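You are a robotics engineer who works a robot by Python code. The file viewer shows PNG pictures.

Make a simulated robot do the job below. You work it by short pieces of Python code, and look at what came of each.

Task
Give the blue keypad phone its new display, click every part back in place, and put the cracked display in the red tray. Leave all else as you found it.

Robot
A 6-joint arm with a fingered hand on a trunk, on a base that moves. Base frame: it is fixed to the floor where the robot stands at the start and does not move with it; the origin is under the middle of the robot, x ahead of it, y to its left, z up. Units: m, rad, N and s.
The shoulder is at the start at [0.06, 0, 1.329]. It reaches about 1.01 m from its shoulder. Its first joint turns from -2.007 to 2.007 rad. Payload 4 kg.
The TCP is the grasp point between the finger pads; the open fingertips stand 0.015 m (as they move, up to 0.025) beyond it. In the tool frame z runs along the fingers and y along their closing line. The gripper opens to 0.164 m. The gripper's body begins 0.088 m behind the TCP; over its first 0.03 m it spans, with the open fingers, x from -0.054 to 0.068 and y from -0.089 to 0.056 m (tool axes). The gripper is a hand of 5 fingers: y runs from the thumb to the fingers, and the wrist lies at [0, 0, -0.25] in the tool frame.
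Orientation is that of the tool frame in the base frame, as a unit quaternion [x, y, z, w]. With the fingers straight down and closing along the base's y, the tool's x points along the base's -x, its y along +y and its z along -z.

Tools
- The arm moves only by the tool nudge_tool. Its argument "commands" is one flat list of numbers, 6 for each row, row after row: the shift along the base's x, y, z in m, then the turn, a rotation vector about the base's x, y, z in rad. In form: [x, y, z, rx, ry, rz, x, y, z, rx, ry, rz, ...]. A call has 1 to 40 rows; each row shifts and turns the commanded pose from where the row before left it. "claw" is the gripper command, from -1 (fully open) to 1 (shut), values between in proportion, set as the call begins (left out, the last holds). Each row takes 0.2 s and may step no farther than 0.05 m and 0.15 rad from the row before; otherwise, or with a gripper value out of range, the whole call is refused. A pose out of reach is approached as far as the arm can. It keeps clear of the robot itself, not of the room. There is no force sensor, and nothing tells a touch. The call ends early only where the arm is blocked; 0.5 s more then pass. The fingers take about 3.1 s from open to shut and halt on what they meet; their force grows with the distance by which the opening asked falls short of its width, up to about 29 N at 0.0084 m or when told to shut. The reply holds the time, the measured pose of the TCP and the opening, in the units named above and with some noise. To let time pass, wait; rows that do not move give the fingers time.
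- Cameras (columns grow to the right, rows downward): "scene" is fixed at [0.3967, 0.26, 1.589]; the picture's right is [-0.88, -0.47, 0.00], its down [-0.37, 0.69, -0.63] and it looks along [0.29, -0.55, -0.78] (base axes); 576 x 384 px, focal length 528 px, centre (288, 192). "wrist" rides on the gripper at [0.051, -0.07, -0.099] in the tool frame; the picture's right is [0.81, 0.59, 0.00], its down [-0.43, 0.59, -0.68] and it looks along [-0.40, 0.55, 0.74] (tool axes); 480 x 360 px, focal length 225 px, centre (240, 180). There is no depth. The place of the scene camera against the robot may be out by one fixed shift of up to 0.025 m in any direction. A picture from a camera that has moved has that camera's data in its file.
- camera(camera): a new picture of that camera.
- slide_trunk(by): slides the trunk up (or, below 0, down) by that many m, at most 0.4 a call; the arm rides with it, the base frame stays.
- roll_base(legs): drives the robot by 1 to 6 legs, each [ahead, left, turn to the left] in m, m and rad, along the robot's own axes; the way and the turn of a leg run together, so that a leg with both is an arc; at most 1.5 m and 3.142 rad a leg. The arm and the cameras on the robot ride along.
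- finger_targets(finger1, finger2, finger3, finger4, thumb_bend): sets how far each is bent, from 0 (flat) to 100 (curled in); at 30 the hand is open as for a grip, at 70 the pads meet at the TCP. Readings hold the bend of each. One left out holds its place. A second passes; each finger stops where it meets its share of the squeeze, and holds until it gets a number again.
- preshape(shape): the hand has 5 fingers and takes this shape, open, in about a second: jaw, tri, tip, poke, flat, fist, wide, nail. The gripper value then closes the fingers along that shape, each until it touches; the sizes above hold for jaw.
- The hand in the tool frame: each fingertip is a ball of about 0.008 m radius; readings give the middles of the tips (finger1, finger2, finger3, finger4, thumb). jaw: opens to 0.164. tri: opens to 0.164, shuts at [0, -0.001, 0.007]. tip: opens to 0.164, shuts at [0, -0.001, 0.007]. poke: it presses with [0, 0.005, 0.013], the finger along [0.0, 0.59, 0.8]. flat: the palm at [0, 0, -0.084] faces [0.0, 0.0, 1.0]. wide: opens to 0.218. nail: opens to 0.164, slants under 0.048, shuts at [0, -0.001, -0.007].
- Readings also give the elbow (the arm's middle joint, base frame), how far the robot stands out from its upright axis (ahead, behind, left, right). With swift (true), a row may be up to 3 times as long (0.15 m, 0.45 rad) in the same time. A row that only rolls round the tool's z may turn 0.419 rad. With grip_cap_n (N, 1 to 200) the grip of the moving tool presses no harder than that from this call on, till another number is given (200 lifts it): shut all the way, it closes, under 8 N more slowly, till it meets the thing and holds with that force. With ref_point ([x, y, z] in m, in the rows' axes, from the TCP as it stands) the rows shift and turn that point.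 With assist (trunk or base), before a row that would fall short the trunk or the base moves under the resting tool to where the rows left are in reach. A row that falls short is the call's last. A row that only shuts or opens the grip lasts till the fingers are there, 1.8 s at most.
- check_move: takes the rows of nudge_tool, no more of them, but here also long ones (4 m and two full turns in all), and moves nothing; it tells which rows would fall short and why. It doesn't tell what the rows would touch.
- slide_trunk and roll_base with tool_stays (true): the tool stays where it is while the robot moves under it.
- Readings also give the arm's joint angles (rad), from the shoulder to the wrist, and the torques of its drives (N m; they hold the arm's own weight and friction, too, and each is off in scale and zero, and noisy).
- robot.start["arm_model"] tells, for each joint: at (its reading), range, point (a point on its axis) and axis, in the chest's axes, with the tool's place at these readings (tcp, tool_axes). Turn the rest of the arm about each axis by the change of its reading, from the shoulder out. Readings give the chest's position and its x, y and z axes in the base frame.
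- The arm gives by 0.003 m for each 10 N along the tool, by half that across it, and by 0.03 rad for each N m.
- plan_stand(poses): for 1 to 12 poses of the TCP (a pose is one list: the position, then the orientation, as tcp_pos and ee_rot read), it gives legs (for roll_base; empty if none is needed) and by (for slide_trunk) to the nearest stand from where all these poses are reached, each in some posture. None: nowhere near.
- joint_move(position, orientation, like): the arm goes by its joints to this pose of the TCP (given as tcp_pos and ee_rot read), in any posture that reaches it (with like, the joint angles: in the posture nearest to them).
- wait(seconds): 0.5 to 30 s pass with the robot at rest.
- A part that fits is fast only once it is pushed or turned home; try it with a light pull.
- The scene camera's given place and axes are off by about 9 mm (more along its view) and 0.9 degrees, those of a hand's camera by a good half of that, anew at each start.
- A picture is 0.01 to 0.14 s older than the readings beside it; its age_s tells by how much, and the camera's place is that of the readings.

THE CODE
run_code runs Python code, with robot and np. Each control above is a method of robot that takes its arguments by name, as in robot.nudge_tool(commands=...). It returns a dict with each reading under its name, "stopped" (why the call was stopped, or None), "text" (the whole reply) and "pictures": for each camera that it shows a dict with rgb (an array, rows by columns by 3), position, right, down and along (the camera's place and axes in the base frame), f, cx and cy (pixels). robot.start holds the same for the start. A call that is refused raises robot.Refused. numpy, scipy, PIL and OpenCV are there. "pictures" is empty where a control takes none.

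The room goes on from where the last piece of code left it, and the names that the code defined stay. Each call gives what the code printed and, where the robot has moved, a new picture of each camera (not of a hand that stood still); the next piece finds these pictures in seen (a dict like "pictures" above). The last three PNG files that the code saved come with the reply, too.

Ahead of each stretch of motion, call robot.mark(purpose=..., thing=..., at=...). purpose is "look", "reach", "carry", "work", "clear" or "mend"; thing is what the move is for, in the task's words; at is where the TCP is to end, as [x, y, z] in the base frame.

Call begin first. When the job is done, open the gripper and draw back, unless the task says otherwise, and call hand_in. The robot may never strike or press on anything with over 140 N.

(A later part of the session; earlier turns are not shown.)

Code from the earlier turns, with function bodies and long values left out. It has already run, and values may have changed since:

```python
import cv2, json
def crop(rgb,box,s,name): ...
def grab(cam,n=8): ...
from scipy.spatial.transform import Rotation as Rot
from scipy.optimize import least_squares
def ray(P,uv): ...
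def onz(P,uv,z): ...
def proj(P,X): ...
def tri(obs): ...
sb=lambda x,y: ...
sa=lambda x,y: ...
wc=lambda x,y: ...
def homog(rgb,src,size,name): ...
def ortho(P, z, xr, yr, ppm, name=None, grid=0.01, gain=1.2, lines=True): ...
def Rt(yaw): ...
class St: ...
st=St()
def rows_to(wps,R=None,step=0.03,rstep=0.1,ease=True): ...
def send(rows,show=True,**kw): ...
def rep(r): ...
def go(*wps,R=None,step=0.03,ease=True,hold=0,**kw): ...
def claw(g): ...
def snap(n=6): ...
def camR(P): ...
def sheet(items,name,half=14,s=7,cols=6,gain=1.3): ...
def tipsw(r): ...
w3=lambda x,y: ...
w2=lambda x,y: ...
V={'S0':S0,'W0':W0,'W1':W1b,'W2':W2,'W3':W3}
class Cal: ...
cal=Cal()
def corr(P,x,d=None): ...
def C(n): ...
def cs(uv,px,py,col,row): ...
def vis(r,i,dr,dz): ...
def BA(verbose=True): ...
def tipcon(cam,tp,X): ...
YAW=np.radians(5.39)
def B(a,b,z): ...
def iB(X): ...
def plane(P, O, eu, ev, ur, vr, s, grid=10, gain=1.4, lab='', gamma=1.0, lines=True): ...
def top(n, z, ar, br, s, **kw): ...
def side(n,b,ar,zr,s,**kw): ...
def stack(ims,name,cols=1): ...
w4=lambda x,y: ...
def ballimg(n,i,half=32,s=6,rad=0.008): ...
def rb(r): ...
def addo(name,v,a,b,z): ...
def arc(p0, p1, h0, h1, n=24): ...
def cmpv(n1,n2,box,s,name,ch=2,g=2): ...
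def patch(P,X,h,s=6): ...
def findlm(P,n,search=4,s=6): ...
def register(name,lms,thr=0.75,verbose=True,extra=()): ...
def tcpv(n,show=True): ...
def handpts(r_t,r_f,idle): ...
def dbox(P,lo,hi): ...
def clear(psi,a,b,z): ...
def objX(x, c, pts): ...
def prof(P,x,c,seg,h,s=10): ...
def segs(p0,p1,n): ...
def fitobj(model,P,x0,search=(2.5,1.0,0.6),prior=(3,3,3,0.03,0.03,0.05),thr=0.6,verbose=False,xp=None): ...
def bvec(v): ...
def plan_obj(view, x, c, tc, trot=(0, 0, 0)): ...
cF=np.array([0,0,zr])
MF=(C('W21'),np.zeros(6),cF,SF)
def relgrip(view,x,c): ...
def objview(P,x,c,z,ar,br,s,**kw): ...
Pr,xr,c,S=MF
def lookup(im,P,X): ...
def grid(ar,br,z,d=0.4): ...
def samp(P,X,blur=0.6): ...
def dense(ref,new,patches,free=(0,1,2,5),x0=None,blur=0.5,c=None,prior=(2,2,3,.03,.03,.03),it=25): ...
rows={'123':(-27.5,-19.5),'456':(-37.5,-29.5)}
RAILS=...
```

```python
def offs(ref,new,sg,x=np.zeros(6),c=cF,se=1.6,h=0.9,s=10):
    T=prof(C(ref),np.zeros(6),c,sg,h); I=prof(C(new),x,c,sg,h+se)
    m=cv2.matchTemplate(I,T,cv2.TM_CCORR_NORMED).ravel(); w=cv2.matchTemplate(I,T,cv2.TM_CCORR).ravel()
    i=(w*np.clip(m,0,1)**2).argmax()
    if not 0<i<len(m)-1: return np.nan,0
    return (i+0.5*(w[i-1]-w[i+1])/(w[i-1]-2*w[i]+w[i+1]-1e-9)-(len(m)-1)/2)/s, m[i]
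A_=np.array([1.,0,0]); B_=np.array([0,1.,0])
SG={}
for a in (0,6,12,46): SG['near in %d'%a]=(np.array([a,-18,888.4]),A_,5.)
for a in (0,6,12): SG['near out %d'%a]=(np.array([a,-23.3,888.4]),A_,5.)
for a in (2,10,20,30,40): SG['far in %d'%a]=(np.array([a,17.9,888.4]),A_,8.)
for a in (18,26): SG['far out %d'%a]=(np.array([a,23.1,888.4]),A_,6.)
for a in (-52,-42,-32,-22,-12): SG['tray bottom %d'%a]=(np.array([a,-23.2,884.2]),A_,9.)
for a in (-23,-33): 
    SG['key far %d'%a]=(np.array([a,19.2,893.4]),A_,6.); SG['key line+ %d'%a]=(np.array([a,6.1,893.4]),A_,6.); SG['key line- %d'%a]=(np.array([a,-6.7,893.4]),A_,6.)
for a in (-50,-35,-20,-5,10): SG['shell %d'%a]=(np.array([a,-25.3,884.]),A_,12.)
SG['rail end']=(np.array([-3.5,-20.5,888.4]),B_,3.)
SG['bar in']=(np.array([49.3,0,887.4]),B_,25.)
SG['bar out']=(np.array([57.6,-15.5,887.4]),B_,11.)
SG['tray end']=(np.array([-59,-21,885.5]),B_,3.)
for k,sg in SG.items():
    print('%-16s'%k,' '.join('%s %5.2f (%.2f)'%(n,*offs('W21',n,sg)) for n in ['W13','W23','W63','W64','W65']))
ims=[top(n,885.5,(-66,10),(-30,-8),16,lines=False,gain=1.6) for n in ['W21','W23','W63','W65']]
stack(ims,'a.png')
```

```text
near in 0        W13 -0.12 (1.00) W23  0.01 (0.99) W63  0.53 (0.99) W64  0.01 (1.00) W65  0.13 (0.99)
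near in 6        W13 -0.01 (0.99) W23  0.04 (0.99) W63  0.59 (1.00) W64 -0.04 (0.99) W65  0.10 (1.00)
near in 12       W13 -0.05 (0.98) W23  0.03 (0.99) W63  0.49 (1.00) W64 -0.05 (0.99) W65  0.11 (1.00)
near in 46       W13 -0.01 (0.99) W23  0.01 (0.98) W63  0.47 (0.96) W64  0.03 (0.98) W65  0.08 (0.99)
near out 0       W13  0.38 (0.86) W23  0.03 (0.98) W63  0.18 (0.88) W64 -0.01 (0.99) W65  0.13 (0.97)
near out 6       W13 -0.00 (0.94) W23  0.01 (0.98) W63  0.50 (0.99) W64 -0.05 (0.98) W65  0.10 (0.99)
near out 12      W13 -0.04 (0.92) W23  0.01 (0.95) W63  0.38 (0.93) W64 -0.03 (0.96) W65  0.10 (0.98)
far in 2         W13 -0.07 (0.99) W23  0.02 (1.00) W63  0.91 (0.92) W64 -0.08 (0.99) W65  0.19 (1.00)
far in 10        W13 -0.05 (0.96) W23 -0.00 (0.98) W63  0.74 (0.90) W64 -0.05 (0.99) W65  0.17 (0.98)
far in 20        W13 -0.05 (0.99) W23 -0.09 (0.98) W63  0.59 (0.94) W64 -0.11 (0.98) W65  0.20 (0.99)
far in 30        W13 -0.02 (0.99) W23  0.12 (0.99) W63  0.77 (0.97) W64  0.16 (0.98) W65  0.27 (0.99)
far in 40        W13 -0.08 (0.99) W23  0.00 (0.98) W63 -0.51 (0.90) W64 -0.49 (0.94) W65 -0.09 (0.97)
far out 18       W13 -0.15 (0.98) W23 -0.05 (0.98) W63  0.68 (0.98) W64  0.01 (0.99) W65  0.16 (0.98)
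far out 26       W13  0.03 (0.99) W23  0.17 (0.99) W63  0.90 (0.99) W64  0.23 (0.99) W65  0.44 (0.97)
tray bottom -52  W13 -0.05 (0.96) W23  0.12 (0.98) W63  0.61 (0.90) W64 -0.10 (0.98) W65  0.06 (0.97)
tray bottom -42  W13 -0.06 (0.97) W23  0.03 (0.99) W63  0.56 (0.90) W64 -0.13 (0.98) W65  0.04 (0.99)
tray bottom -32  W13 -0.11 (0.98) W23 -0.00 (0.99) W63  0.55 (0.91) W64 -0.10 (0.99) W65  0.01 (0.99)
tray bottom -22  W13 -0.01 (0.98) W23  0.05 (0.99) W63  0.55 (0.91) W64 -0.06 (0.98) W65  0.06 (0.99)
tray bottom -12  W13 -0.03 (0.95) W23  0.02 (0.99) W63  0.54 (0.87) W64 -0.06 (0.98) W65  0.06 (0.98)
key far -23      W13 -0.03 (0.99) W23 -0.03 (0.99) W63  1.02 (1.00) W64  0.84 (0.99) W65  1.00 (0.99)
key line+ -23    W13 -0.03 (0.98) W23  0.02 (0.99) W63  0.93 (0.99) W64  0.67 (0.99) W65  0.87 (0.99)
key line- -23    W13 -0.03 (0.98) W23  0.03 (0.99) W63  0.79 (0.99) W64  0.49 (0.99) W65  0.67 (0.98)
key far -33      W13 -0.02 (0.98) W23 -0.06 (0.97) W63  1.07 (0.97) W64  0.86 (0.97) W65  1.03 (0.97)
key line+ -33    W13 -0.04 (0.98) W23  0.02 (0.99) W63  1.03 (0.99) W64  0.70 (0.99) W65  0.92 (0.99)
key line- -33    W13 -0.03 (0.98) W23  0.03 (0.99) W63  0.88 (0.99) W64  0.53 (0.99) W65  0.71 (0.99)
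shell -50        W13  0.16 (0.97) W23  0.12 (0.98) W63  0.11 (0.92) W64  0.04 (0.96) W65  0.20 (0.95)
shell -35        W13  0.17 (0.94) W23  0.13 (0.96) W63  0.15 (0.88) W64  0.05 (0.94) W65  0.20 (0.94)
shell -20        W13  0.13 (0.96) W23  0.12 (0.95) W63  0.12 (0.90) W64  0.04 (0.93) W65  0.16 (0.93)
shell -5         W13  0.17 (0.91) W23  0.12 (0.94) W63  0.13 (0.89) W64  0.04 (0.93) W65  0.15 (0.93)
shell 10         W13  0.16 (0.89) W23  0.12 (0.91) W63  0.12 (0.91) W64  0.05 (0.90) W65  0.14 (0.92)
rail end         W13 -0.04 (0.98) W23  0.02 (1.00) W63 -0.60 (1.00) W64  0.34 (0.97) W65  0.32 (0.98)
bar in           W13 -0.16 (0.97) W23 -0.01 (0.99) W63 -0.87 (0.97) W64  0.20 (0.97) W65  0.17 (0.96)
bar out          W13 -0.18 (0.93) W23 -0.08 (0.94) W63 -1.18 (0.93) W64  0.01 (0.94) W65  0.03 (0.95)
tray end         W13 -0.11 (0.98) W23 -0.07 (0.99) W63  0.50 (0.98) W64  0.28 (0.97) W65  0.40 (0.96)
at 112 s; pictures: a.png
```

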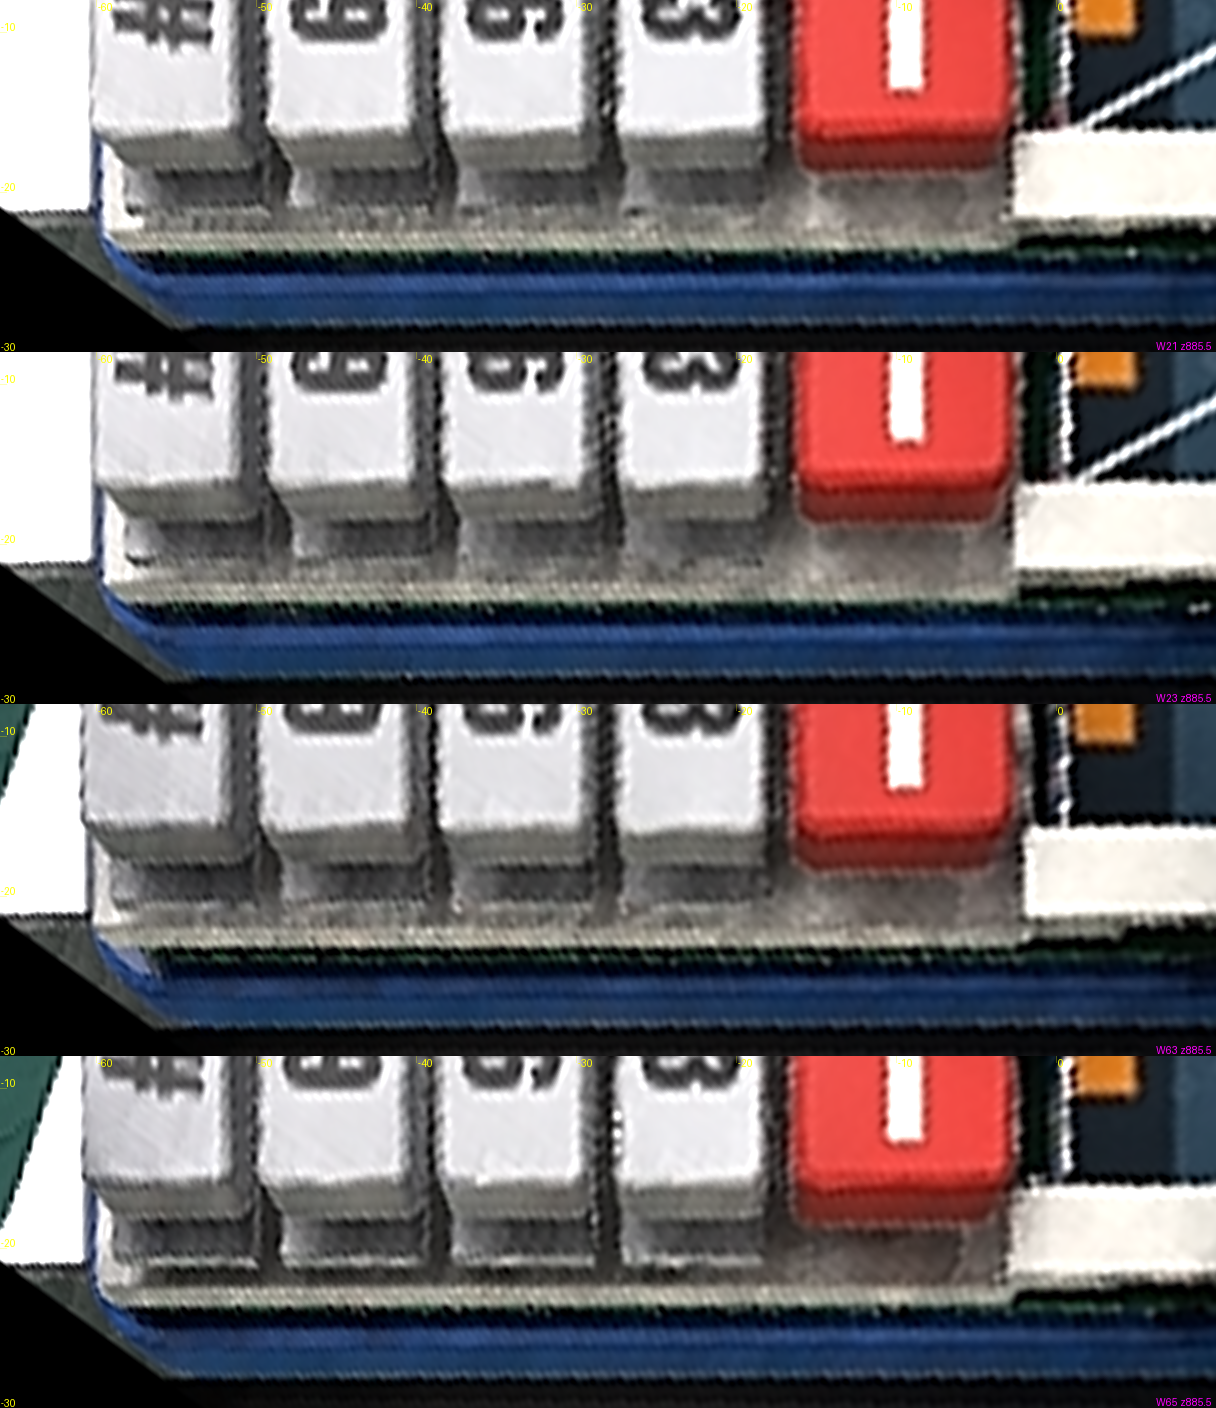

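```python
robot.mark(purpose='work',thing='white frame of the phone (light pull to check the click)',at=[float(v) for v in B(24.2,2.8,888.2)])
q=iB(st.p); p=B(q[0],q[1]+0.2,889.2)
Rn=Rot.from_rotvec(bvec([0,0.015,0]))*st.R
r=go(p,R=Rn,step=0.003,hold=1); rb(r)
V['W66']=snap(6); register('W66',['hFR','hNL','hNR','b2','ncirc','nfar']); tcpv('W66')
for k,sg in SG.items():
    print('%-16s'%k,' '.join('%s %5.2f (%.2f)'%(n,*offs('W21',n,sg)) for n in ['W64','W65','W66']))
crop(V['W66']['rgb'],(140,0,420,220),4,'a.png')
```

```text
cmd [0.7026 0.0019 0.8892] tcp [0.7009, 0.0036, 0.8876] d(mm) [-1.7  1.7 -1.6] rot err [ 0.002 -0.005 -0.001] gap 0.047 stopped None
   tips [[0.1038, -0.0344, -0.003], [0.0177, 0.0245, -0.0076], [-0.0164, 0.0248, -0.0073], [-0.1046, -0.0338, -0.0033], [-0.0005, -0.0304, -0.0073]] tq [1.47, -25.96, -0.5, -6.43, -0.26, -0.43, 0.1] trunk [-0.857, 0.133]
   bench tcp [ 24.8   3.2 887.6] rot [-0.0159 -0.0027 -0.002 ] tips [[7.1, 27.8, 894.8], [41.3, 28.1, 894.5], [25.2, -27.1, 895.4]]
W66 d [-0.1  0.8  0.1  0.5  0.4 -0.4] [('hFR', 0.97, [0.1, 0.1]), ('ncirc', 0.97, [0.1, 0.0]), ('nfar', 0.91, [-0.2, -0.1])]
W66 visual tcp [ 24.07   2.86 888.73] rot [-0.0152 -0.     -0.0024] | minus cmd [-2.23  1.51 -0.47]
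near in 0        W64  0.01 (1.00) W65  0.13 (0.99) W66  0.15 (0.99)
near in 6        W64 -0.04 (0.99) W65  0.10 (1.00) W66  0.15 (0.99)
near in 12       W64 -0.05 (0.99) W65  0.11 (1.00) W66  0.12 (1.00)
near in 46       W64  0.03 (0.98) W65  0.08 (0.99) W66  0.11 (0.98)
near out 0       W64 -0.01 (0.99) W65  0.13 (0.97) W66  0.16 (0.97)
near out 6       W64 -0.05 (0.98) W65  0.10 (0.99) W66  0.08 (0.98)
near out 12      W64 -0.03 (0.96) W65  0.10 (0.98) W66  0.10 (0.96)
far in 2         W64 -0.08 (0.99) W65  0.19 (1.00) W66  0.26 (0.96)
far in 10        W64 -0.05 (0.99) W65  0.17 (0.98) W66 -0.24 (0.93)
far in 20        W64 -0.11 (0.98) W65  0.20 (0.99) W66  0.26 (0.99)
far in 30        W64  0.16 (0.98) W65  0.27 (0.99) W66  0.23 (0.98)
far in 40        W64 -0.49 (0.94) W65 -0.09 (0.97) W66  0.07 (0.85)
far out 18       W64  0.01 (0.99) W65  0.16 (0.98) W66  0.46 (0.97)
far out 26       W64  0.23 (0.99) W65  0.44 (0.97) W66  0.53 (0.97)
tray bottom -52  W64 -0.10 (0.98) W65  0.06 (0.97) W66  0.08 (0.98)
tray bottom -42  W64 -0.13 (0.98) W65  0.04 (0.99) W66  0.08 (0.98)
tray bottom -32  W64 -0.10 (0.99) W65  0.01 (0.99) W66  0.04 (0.98)
tray bottom -22  W64 -0.06 (0.98) W65  0.06 (0.99) W66  0.08 (0.99)
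tray bottom -12  W64 -0.06 (0.98) W65  0.06 (0.98) W66  0.11 (0.99)
key far -23      W64  0.84 (0.99) W65  1.00 (0.99) W66  0.98 (0.98)
key line+ -23    W64  0.67 (0.99) W65  0.87 (0.99) W66  0.92 (0.99)
key line- -23    W64  0.49 (0.99) W65  0.67 (0.98) W66  0.71 (0.99)
key far -33      W64  0.86 (0.97) W65  1.03 (0.97) W66  1.13 (0.98)
key line+ -33    W64  0.70 (0.99) W65  0.92 (0.99) W66  0.96 (0.98)
key line- -33    W64  0.53 (0.99) W65  0.71 (0.99) W66  0.75 (0.98)
shell -50        W64  0.04 (0.96) W65  0.20 (0.95) W66  0.20 (0.96)
shell -35        W64  0.05 (0.94) W65  0.20 (0.94) W66  0.22 (0.94)
shell -20        W64  0.04 (0.93) W65  0.16 (0.93) W66  0.18 (0.92)
shell -5         W64  0.04 (0.93) W65  0.15 (0.93) W66  0.17 (0.92)
shell 10         W64  0.05 (0.90) W65  0.14 (0.92) W66  0.16 (0.91)
rail end         W64  0.34 (0.97) W65  0.32 (0.98) W66  0.36 (0.98)
bar in           W64  0.20 (0.97) W65  0.17 (0.96) W66  0.08 (0.99)
bar out          W64  0.01 (0.94) W65  0.03 (0.95) W66 -0.16 (0.94)
tray end         W64  0.28 (0.97) W65  0.40 (0.96) W66  0.49 (0.96)
at 113 s; pictures: scene, wrist, a.png
```

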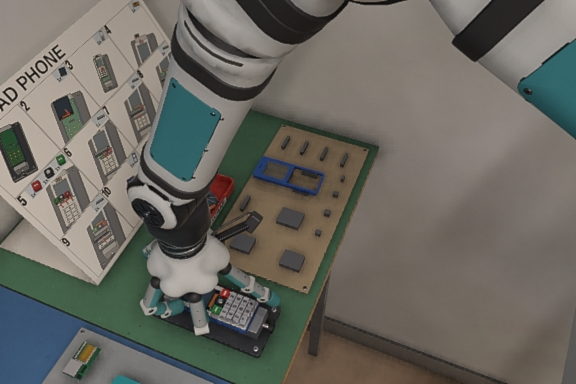

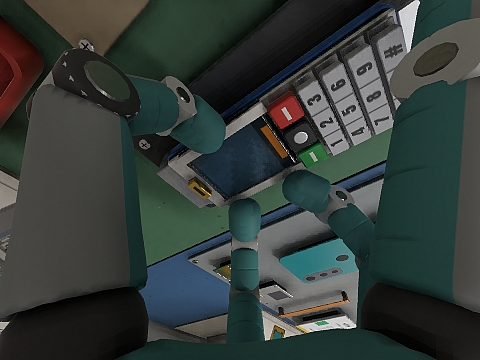

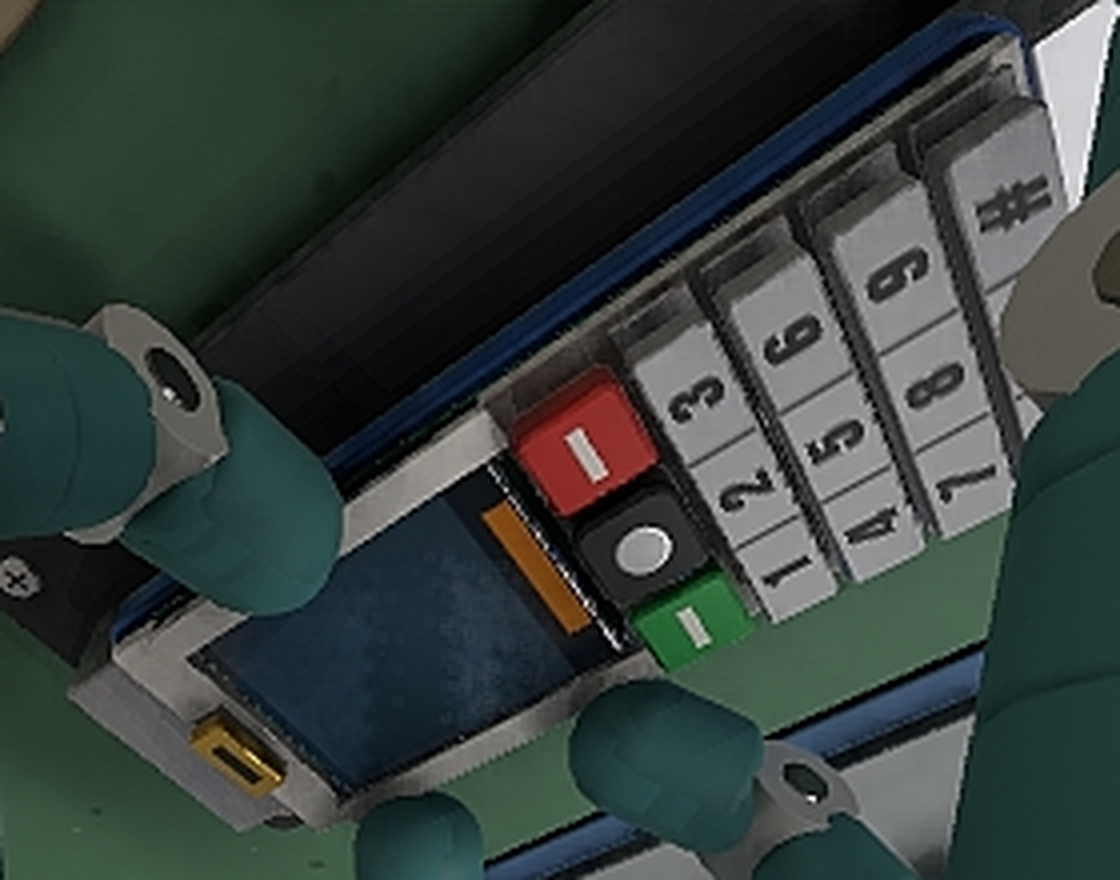

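```python
robot.mark(purpose='clear',thing='white frame of the phone',at=[float(v) for v in B(45,0,925)])
r=send(np.zeros((1,6)),claw=claw(0.054)); rb(r)
q=iB(st.p)
if r['finger_gap']>0.051:
    r=go(B(q[0],q[1],899),B(q[0]+8,q[1],915),B(48,-0.5,925),R=Rt(YAW),step=0.015); rb(r)
    V['W67']=snap(6); register('W67',['hFR','hNL','hNR','b2','ncirc','nfar']); tcpv('W67')
    crop(V['W67']['rgb'],(140,0,480,260),3.5,'a.png')
    stack([top('W67',890.3,(40,70),(-15,15),20,grid=5),top('W13',890.3,(40,70),(-15,15),20,grid=5),top('W21',890.3,(40,70),(-15,15),20,grid=5),top('W66',890.3,(40,70),(-15,15),20,grid=5)],'b.png',2)
```

```text
cmd [0.7026 0.0019 0.8892] tcp [0.7021, 0.0024, 0.8889] d(mm) [-0.5  0.5 -0.3] rot err [-0.002 -0.002 -0.003] gap 0.0534 stopped None
   tips [[0.1114, -0.0355, -0.0097], [0.0207, 0.0288, -0.0039], [-0.0206, 0.0289, -0.0044], [-0.1112, -0.0362, -0.0089], [0.0001, -0.0336, -0.0044]] tq [-0.05, -23.9, -0.23, -5.47, -0.07, 0.1, 0.01] trunk [-0.857, 0.133]
   bench tcp [ 25.9   1.9 888.9] rot [-0.0201  0.0011 -0.004 ] tips [[5.3, 30.8, 892.3], [46.6, 30.8, 892.7], [25.7, -31.6, 894.0]]
cmd [0.7243 0.0021 0.925 ] tcp [0.7229, 0.0027, 0.9259] d(mm) [-1.4  0.6  0.9] rot err [-0.002  0.002 -0.002] gap 0.0545 stopped None
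   tips [[0.1126, -0.0353, -0.0095], [0.0206, 0.0294, -0.0031], [-0.0206, 0.0289, -0.0044], [-0.1141, -0.0363, -0.0109], [-0.0004, -0.0352, -0.0043]] tq [-0.18, -23.98, 0.06, -6.01, -0.18, -0.07, 0.1] trunk [-0.857, 0.133]
   bench tcp [ 46.6   0.2 925.9] rot [-0.0021  0.0019 -0.002 ] tips [[26.1, 29.7, 929.0], [67.3, 29.1, 930.2], [47.0, -35.0, 930.3]]
W67 d [ 0.8  0.1  0.7  0.5 -0.8 -0.4] [('nfar', 0.93, [-0.1, 0.1])]
W67 visual tcp [ 46.71   0.71 925.73] rot [-0.0006  0.002  -0.0057] | minus cmd [-1.29  1.21  0.73]
at 116 s; pictures: scene, wrist, a.png, b.png
```

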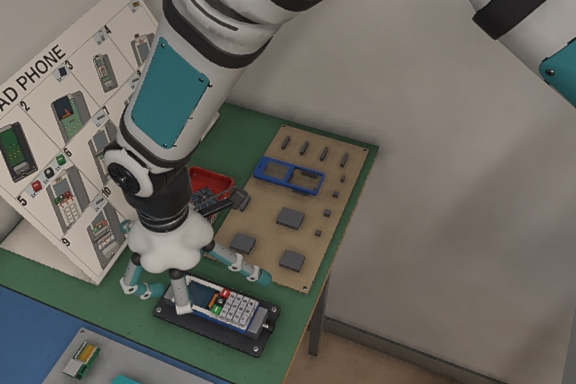

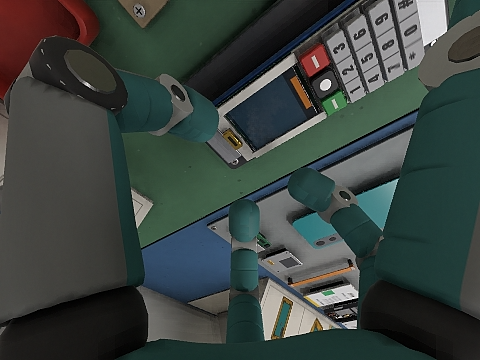

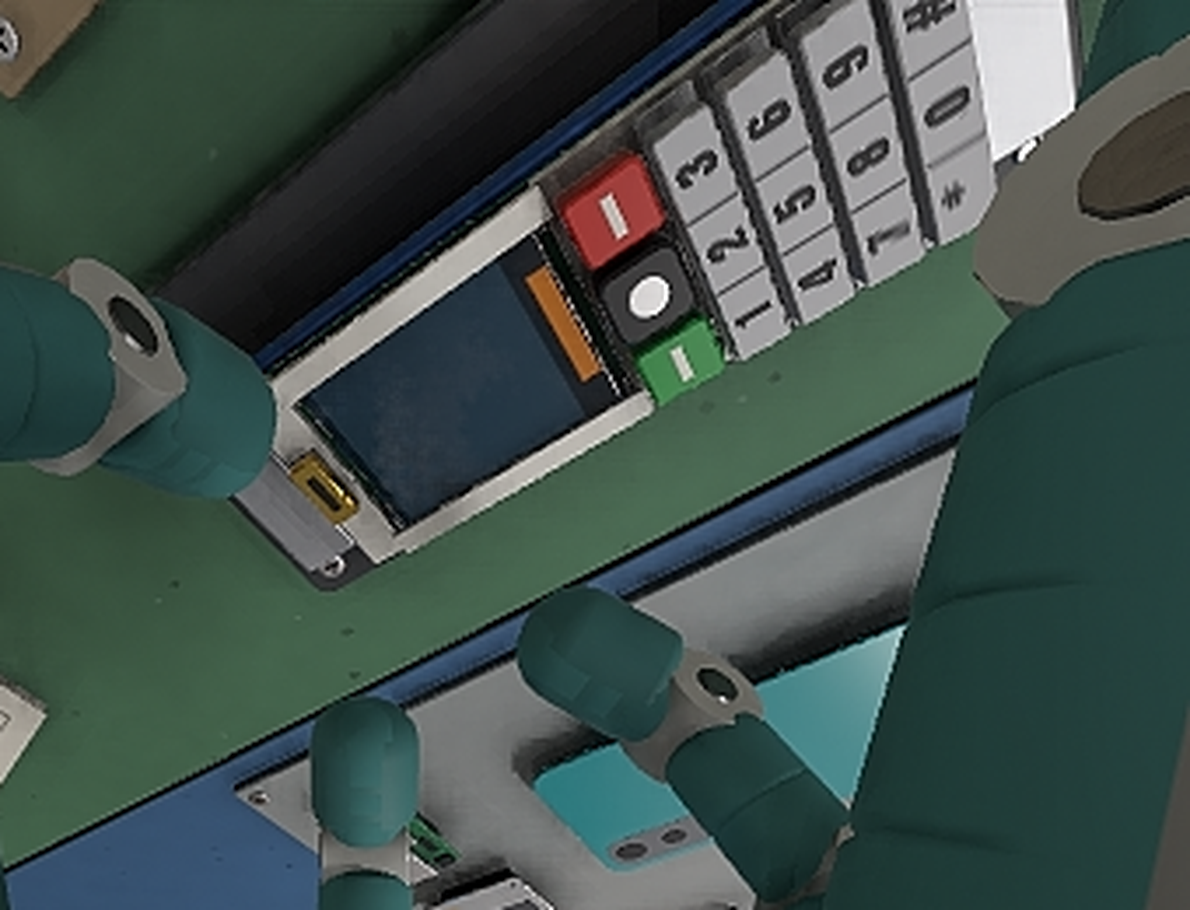

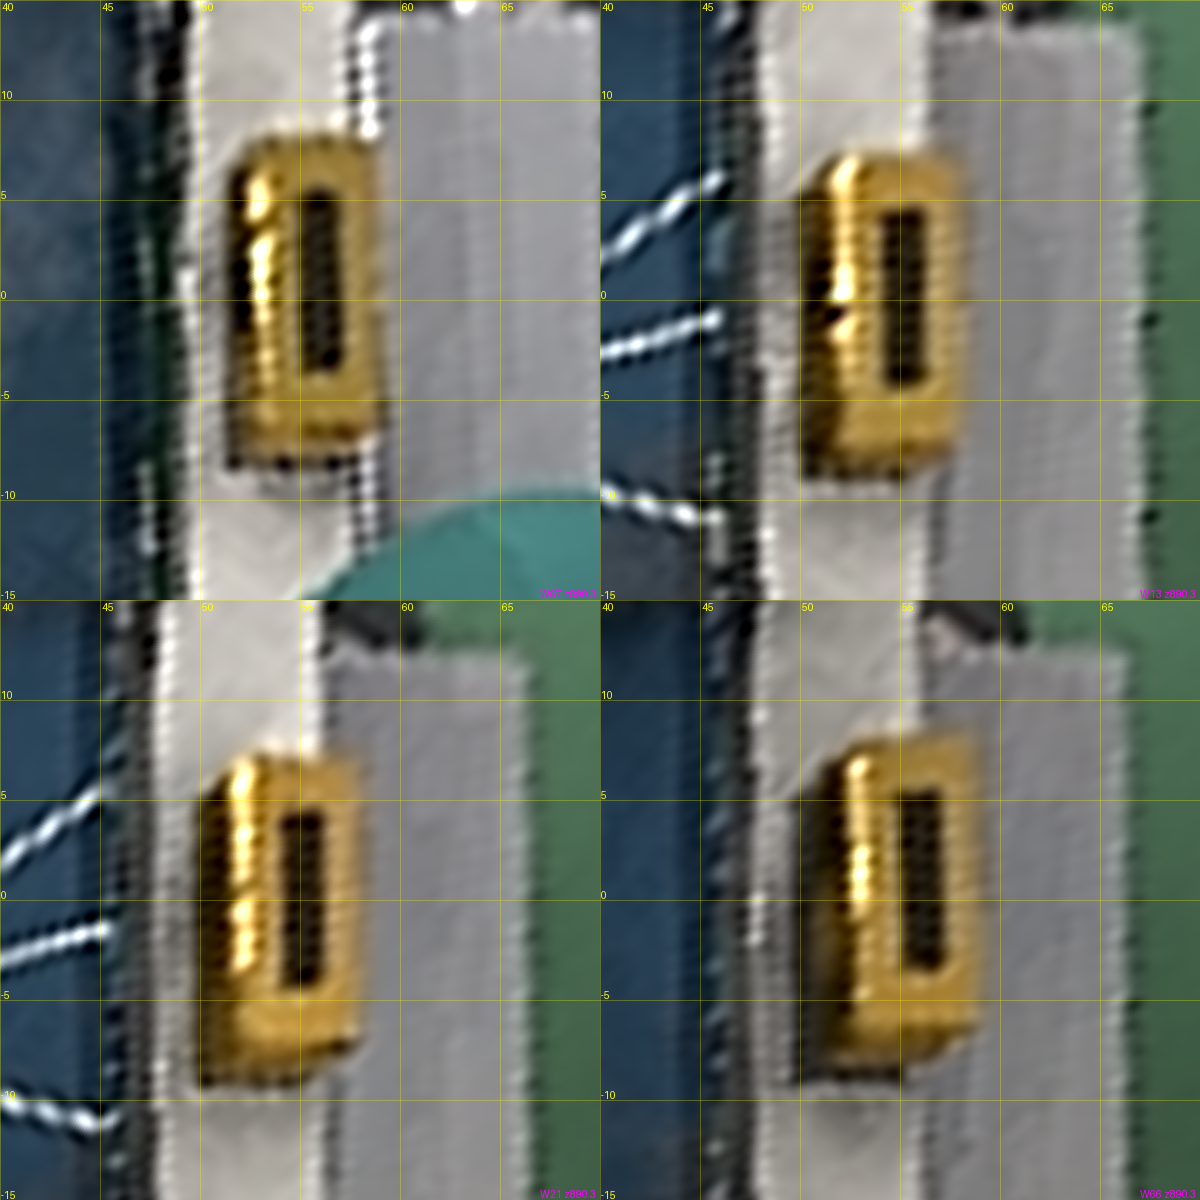

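```python
robot.mark(purpose='reach',thing='earpiece of the phone',at=[float(v) for v in B(55,0,909)])
r=robot.preshape(shape='poke'); st.r=r; rep(r); print(r['fingertips'],r['bend']); rb(r)
V['W68']=snap(4); crop(V['W68']['rgb'],(0,0,480,360),2,'a.png')
```

```text
cmd [0.7243 0.0021 0.925 ] tcp [0.7231, 0.0029, 0.9261] d(mm) [-1.2  0.8  1.1] rot err [-0.002  0.002 -0.002] gap 0.0001 stopped None
   tips [[0.0238, -0.0076, -0.0278], [0.0146, 0.0198, -0.0302], [-0.015, 0.0208, -0.0276], [-0.0242, -0.0073, -0.0273], [0.0009, 0.0036, 0.0035]] tq [-0.5, -23.87, 0.66, -6.34, -0.11, 0.13, 0.01] trunk [-0.857, 0.133]
[[0.0238, -0.0076, -0.0278], [0.0146, 0.0198, -0.0302], [-0.015, 0.0208, -0.0276], [-0.0242, -0.0073, -0.0273], [0.0009, 0.0036, 0.0035]] [75.0, 76.0, 75.0, 75.0, 86.0]
   bench tcp [ 46.8   0.4 926.1] rot [-0.0021  0.0019 -0.002 ] tips [[32.3, 20.3, 956.3], [61.9, 21.2, 953.6], [45.9, 4.0, 922.6]]
at 118 s; pictures: scene, wrist, a.png
```

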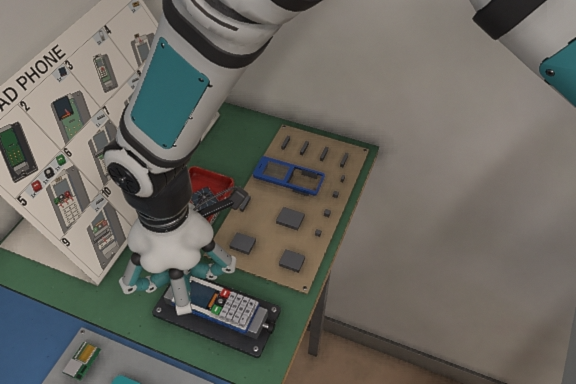

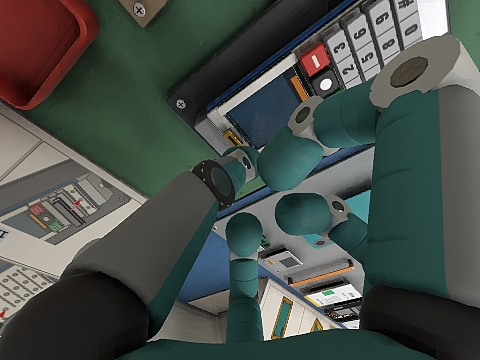

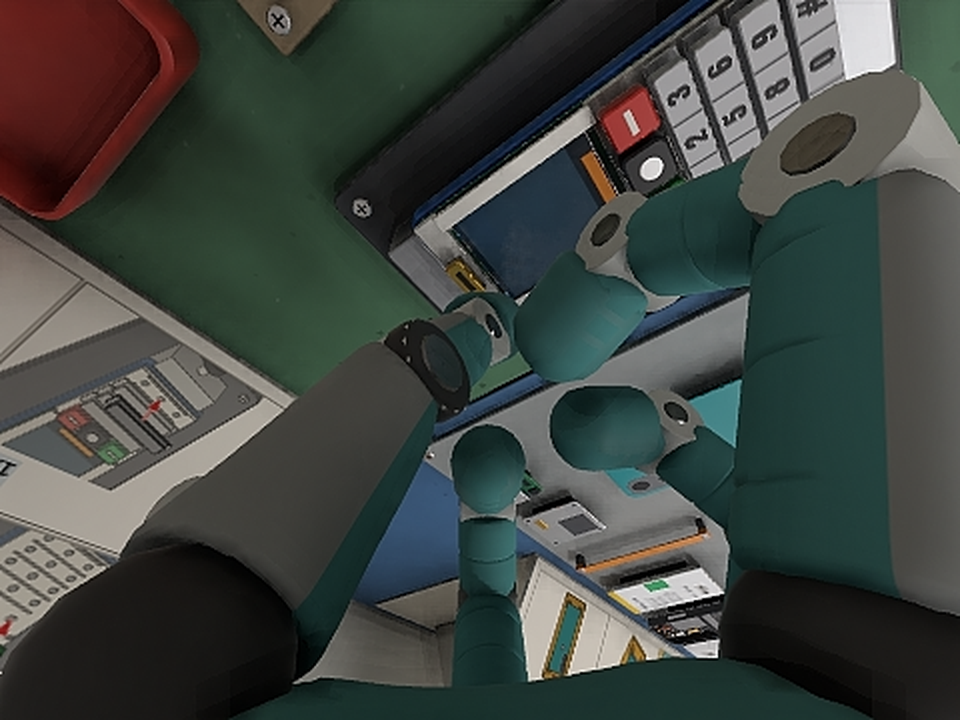

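```python
r=go(B(55,-4,915),B(56.3,-4.6,906),step=0.012,hold=1); rb(r); print(r['bend'])
V['W69']=snap(4); crop(V['W69']['rgb'],(140,0,480,260),3.5,'a.png')
r2=robot.camera(camera='scene'); print(r2.keys())
register('W69',['hFR','hNL','hNR','b2','ncirc','nfar']); tcpv('W69')
```

```text
cmd [ 0.733  -0.0012  0.906 ] tcp [0.7316, 0.0003, 0.9071] d(mm) [-1.4  1.5  1.1] rot err [-0.002  0.002 -0.002] gap 0.0001 stopped None
   tips [[0.0261, -0.0079, -0.0325], [0.0162, 0.0221, -0.0316], [-0.016, 0.0216, -0.0332], [-0.0263, -0.0077, -0.0319], [-0.0006, 0.0002, 0.0066]] tq [-0.92, -24.1, 0.78, -5.46, -0.11, -0.02, 0.01] trunk [-0.857, 0.133]
   bench tcp [ 55.1  -3.  907.1] rot [-0.0021  0.0019 -0.002 ] tips [[39.0, 19.2, 938.7], [71.2, 18.6, 940.2], [55.6, -2.8, 900.5]]
[75.0, 75.0, 76.0, 75.0, 84.0]
dict_keys(['stopped', 'text', 'taken', 'pictures'])
W69 d [ 0.3  0.4  0.3  0.3 -0.3  0. ] [('hFR', 0.97, [-0.0, 0.0])]
W69 visual tcp [ 55.15  -3.23 907.07] rot [ 0.001  -0.0002 -0.0038] | minus cmd [-1.15  1.37  1.07]
at 119 s; pictures: scene, wrist, a.png
```

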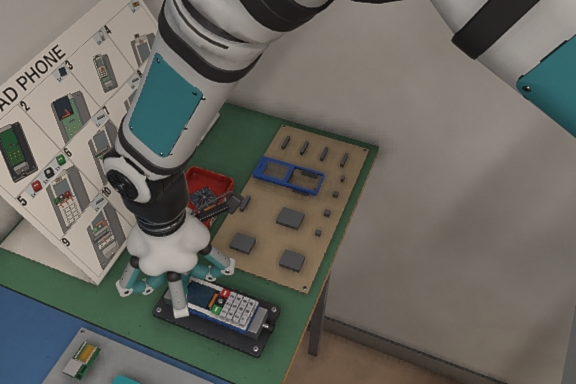

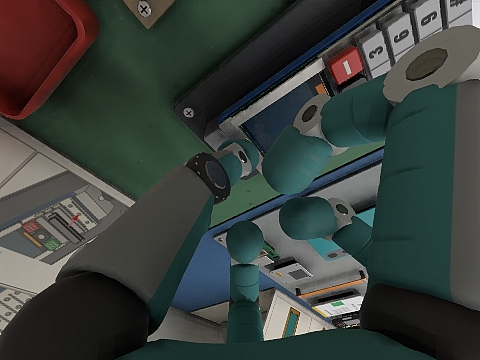

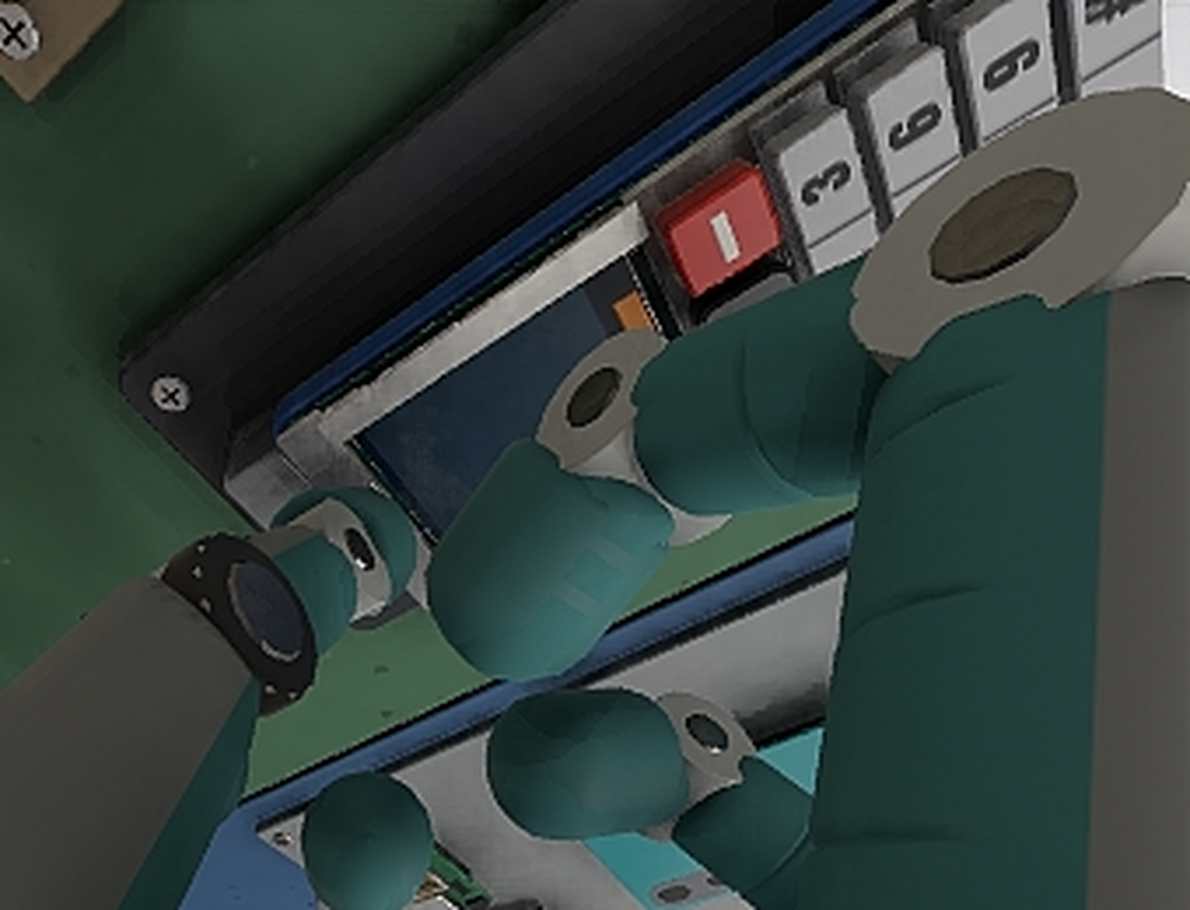

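```python
robot.mark(purpose='work',thing='earpiece of the phone (press home)',at=[float(v) for v in B(55.1,0,904.5)])
r=go(B(56.3,-1.3,905.7),B(56.3,-1.3,899.5),step=0.003,hold=1); rb(r); print(r['bend'])
V['W70']=snap(4); crop(V['W70']['rgb'],(140,0,480,260),3.5,'a.png')
register('W70',['hFR','hNL','hNR','b2','ncirc','nfar']); tcpv('W70')
```

```text
cmd [0.7327 0.0021 0.8995] tcp [0.7318, 0.0012, 0.9053] d(mm) [-0.9 -0.9  5.8] rot err [-0.004 -0.    -0.004] gap 0.0001 stopped None
   tips [[0.0261, -0.0079, -0.0325], [0.0162, 0.0221, -0.0316], [-0.016, 0.0216, -0.0332], [-0.0263, -0.0077, -0.0319], [-0.0006, 0.0002, 0.0066]] tq [-3.77, -17.3, 0.66, -3.81, 0.72, -0.41, 0.13] trunk [-0.857, 0.133]
   bench tcp [ 55.3  -2.1 905.3] rot [-0.004  -0.0002 -0.004 ] tips [[39.2, 20.2, 936.8], [71.4, 19.6, 938.4], [55.9, -1.9, 898.7]]
[75.0, 75.0, 76.0, 75.0, 84.0]
W70 d [-0.4  0.6 -0.   0.3  0.2  0.2] [('hFR', 0.95, [0.0, 0.0])]
W70 visual tcp [ 55.25  -2.11 906.1 ] rot [-0.0017 -0.0008 -0.0035] | minus cmd [-1.05 -0.81  6.6 ]
at 120 s; pictures: scene, wrist, a.png
```

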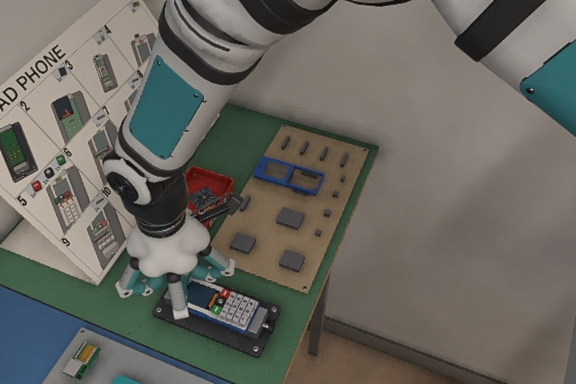

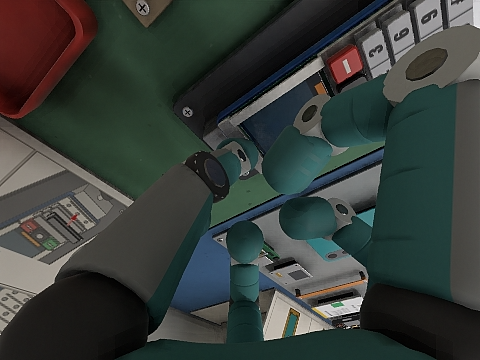

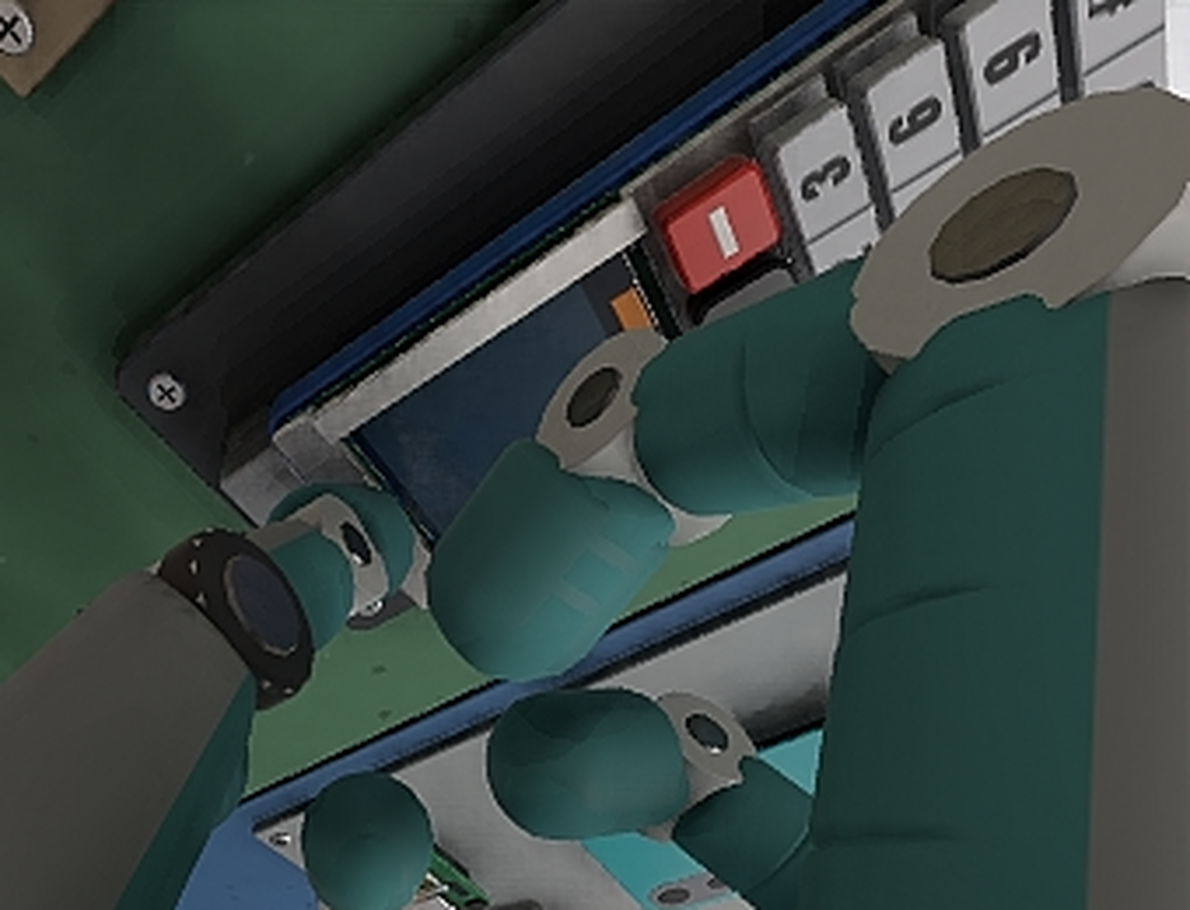

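```python
PA=[grid((0,46),(-24.5,-16.5),888.4),grid((-15,-5),(-19,-9),894.7),grid((-27,-19),(-18,-6),894.7),grid((-37,-29),(-18,-6),894.7),grid((73,82),(-42,-30),860)]
print({k:np.round(iB(v),1).tolist() for k,v in cal.X.items()})
q=iB(cal.X['hFR']); PA[-1]=grid((q[0]-4,q[0]+4),(q[1]-4,q[1]+4),q[2])
print(dense('W69','W70',PA,free=(0,1,2,3,4,5),c=(55,-2,906),prior=(2,2,3,.003,.003,.003)))
P=dict(C('W70'))
for t in [(-10,13.5,912),(-10,-14,912),(-23,0,912),(-53,0,912)]:
    Q=dict(P); Q['position']=P['position']+B(*t)-B(55.25,-2.1,906.1)
    print(t,np.round(proj(Q,B(55,0,890.3))),np.round(proj(Q,B(-10,0,893.4))))
cmpv('W69','W70',(180,110,300,210),9,'a.png',ch=1)
```

```text
{'hNR': [-79.4, -33.0, 860.2], 'hNL': [-79.4, 32.9, 860.6], 'hFR': [79.1, -33.3, 861.0], 'b1': [-108.1, -87.2, 855.8], 'b2': [59.2, -87.3, 855.7], 'red': [-10.1, -14.1, 893.7], 'blk': [-10.4, -0.2, 893.6], 'grn': [-10.2, 13.4, 893.4], 'crack': [28.7, -3.4, 887.6], 'ncirc': [21.0, 172.6, 866.7], 'nfar': [166.6, 105.3, 853.6], 'nnear': [-108.6, 105.2, 854.6], 'pFL': [31.7, -109.3, 863.7], 'ped3': [-91.5, -190.3, 861.8], 'ped2': [-91.7, -235.6, 861.9], 'sqFL': [-18.4, -184.9, 863.6], 'dFL': [-49.2, -104.6, 867.7], 'sqFR': [-17.4, -216.2, 862.8], 'sqNL': [-57.4, -184.2, 862.7], 'sqNR': [-57.5, -216.2, 862.8], 'ped1': [-91.5, -280.7, 861.9], 'pear': [-91.1, -320.9, 861.2], 'fbar': [47.8, -200.5, 862.7], 'xbar': [-0.8, -284.1, 868.2], 'lbar': [-32.0, -261.6, 867.8], 'rbar': [-32.7, -305.9, 868.1], 'd00': [-53.1, 13.4, 883.4], 'd01': [-53.1, -0.1, 883.4], 'd02': [-53.1, -13.7, 883.4], 'd10': [-42.9, 13.4, 883.4], 'd11': [-42.9, -0.1, 883.4], 'd12': [-42.9, -13.7, 883.4], 'd20': [-32.9, 13.4, 883.4], 'd21': [-32.9, -0.1, 883.4], 'd22': [-32.9, -13.7, 883.4], 'd30': [-22.8, 13.4, 883.4], 'd31': [-22.8, -0.1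, 883.4], 'd32': [-22.8, -13.7, 883.4], 'd40': [-10.2, 13.4, 883.4], 'd41': [-10.2, -0.1, 883.4], 'd42': [-10.2, -13.7, 883.4], 'b1_': [-108.1, -87.2, 855.8], 'b2_': [59.2, -87.3, 855.7], 'hNR_': [-79.4, -33.0, 860.2], 'hFR_': [79.1, -33.3, 861.0], 'pFL_': [31.7, -109.3, 863.7], 'org': [-93.2, -112.7, 867.6], 'org2': [-93.2, -135.1, 867.6], 'dNL': [-95.0, -105.0, 867.6], 'dFL_': [-49.0, -105.0, 867.6]}
([0.24, 0.1, -0.45, -0.0, 0.07, -0.02], [0.02, 0.03, 0.03], 0.136)
(-10, 13.5, 912) [158. 178.] [231. 133.]
(-10, -14, 912) [186. 200.] [256. 163.]
(-23, 0, 912) [161. 196.] [227. 158.]
(-53, 0, 912) [136. 211.] [193. 179.]
at 120 s; pictures: a.png
```

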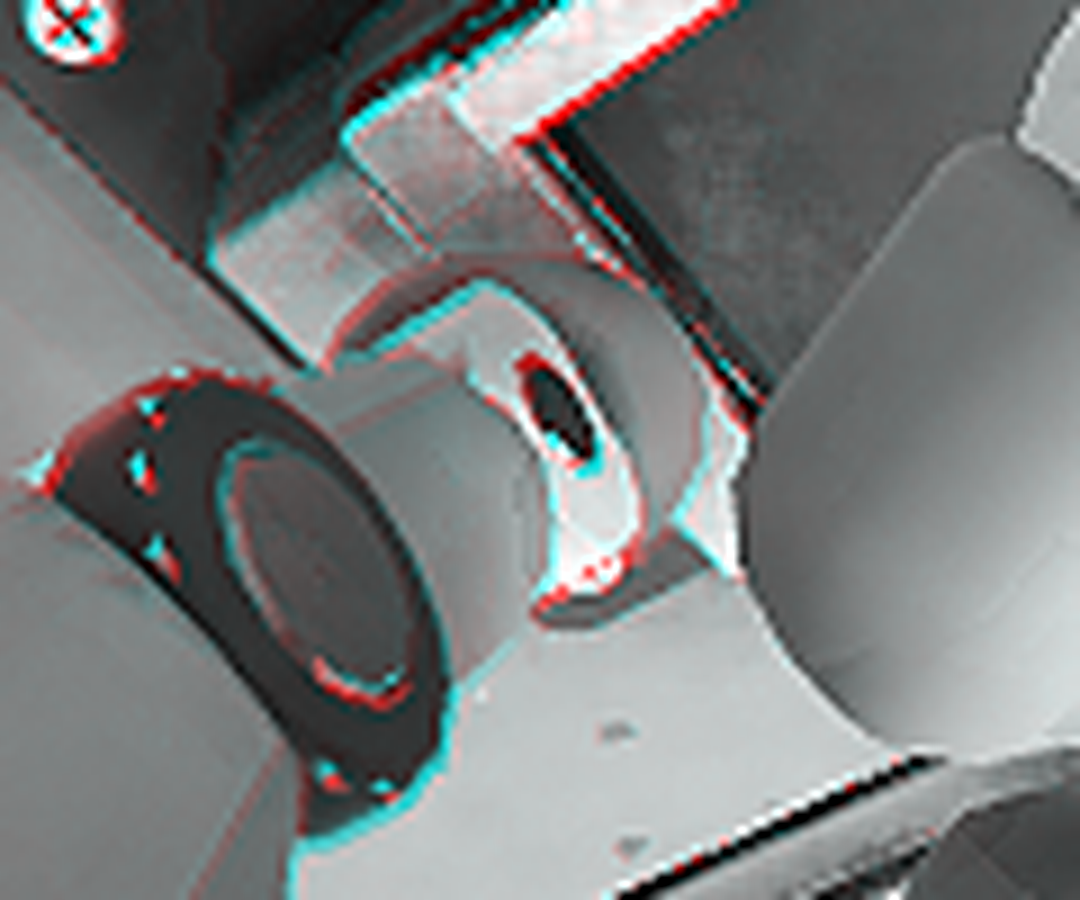

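```python
robot.mark(purpose='reach',thing='green key of the phone',at=[float(v) for v in B(-10.2,13.2,912)])
r=go(B(56.3,-1.3,908),B(48,0.5,914),B(-3,11,914),B(-8.8,12.2,911.5),step=0.025,hold=1); rb(r); print(r['bend'])
V['W71']=snap(6); crop(V['W71']['rgb'],(100,0,440,260),3.5,'a.png')
register('W71',['hFR','hNL','hNR','b2','ncirc','nfar']); tcpv('W71')
stack([top('W71',890.3,(40,70),(-15,15),20,grid=5),top('W13',890.3,(40,70),(-15,15),20,grid=5)],'b.png',2)
```

```text
cmd [0.6666 0.0094 0.9115] tcp [0.6648, 0.01, 0.912] d(mm) [-1.8  0.6  0.5] rot err [-0.     0.004 -0.004] gap 0.0001 stopped None
   tips [[0.0261, -0.0079, -0.0325], [0.0162, 0.0221, -0.0316], [-0.016, 0.0216, -0.0332], [-0.0263, -0.0077, -0.0319], [-0.0002, 0.0004, 0.0073]] tq [0.44, -22.17, 0.27, -4.5, -0.07, -0.02, 0.11] trunk [-0.857, 0.133]
   bench tcp [-10.5  12.9 912. ] rot [-0.0002  0.004  -0.004 ] tips [[-26.5, 35.1, 943.7], [5.7, 34.5, 945.1], [-10.4, 13.3, 904.7]]
[75.0, 75.0, 76.0, 75.0, 83.0]
W71 d [ 0.2  0.1 -0.3  0.   0.1 -0.4] [('hFR', 0.97, [0.0, -0.0]), ('ncirc', 0.81, [-0.1, 0.0])]
W71 visual tcp [-10.7   13.48 912.22] rot [ 0.0001  0.0008 -0.0029] | minus cmd [-1.9   1.28  0.72]
at 122 s; pictures: scene, wrist, a.png, b.png
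```

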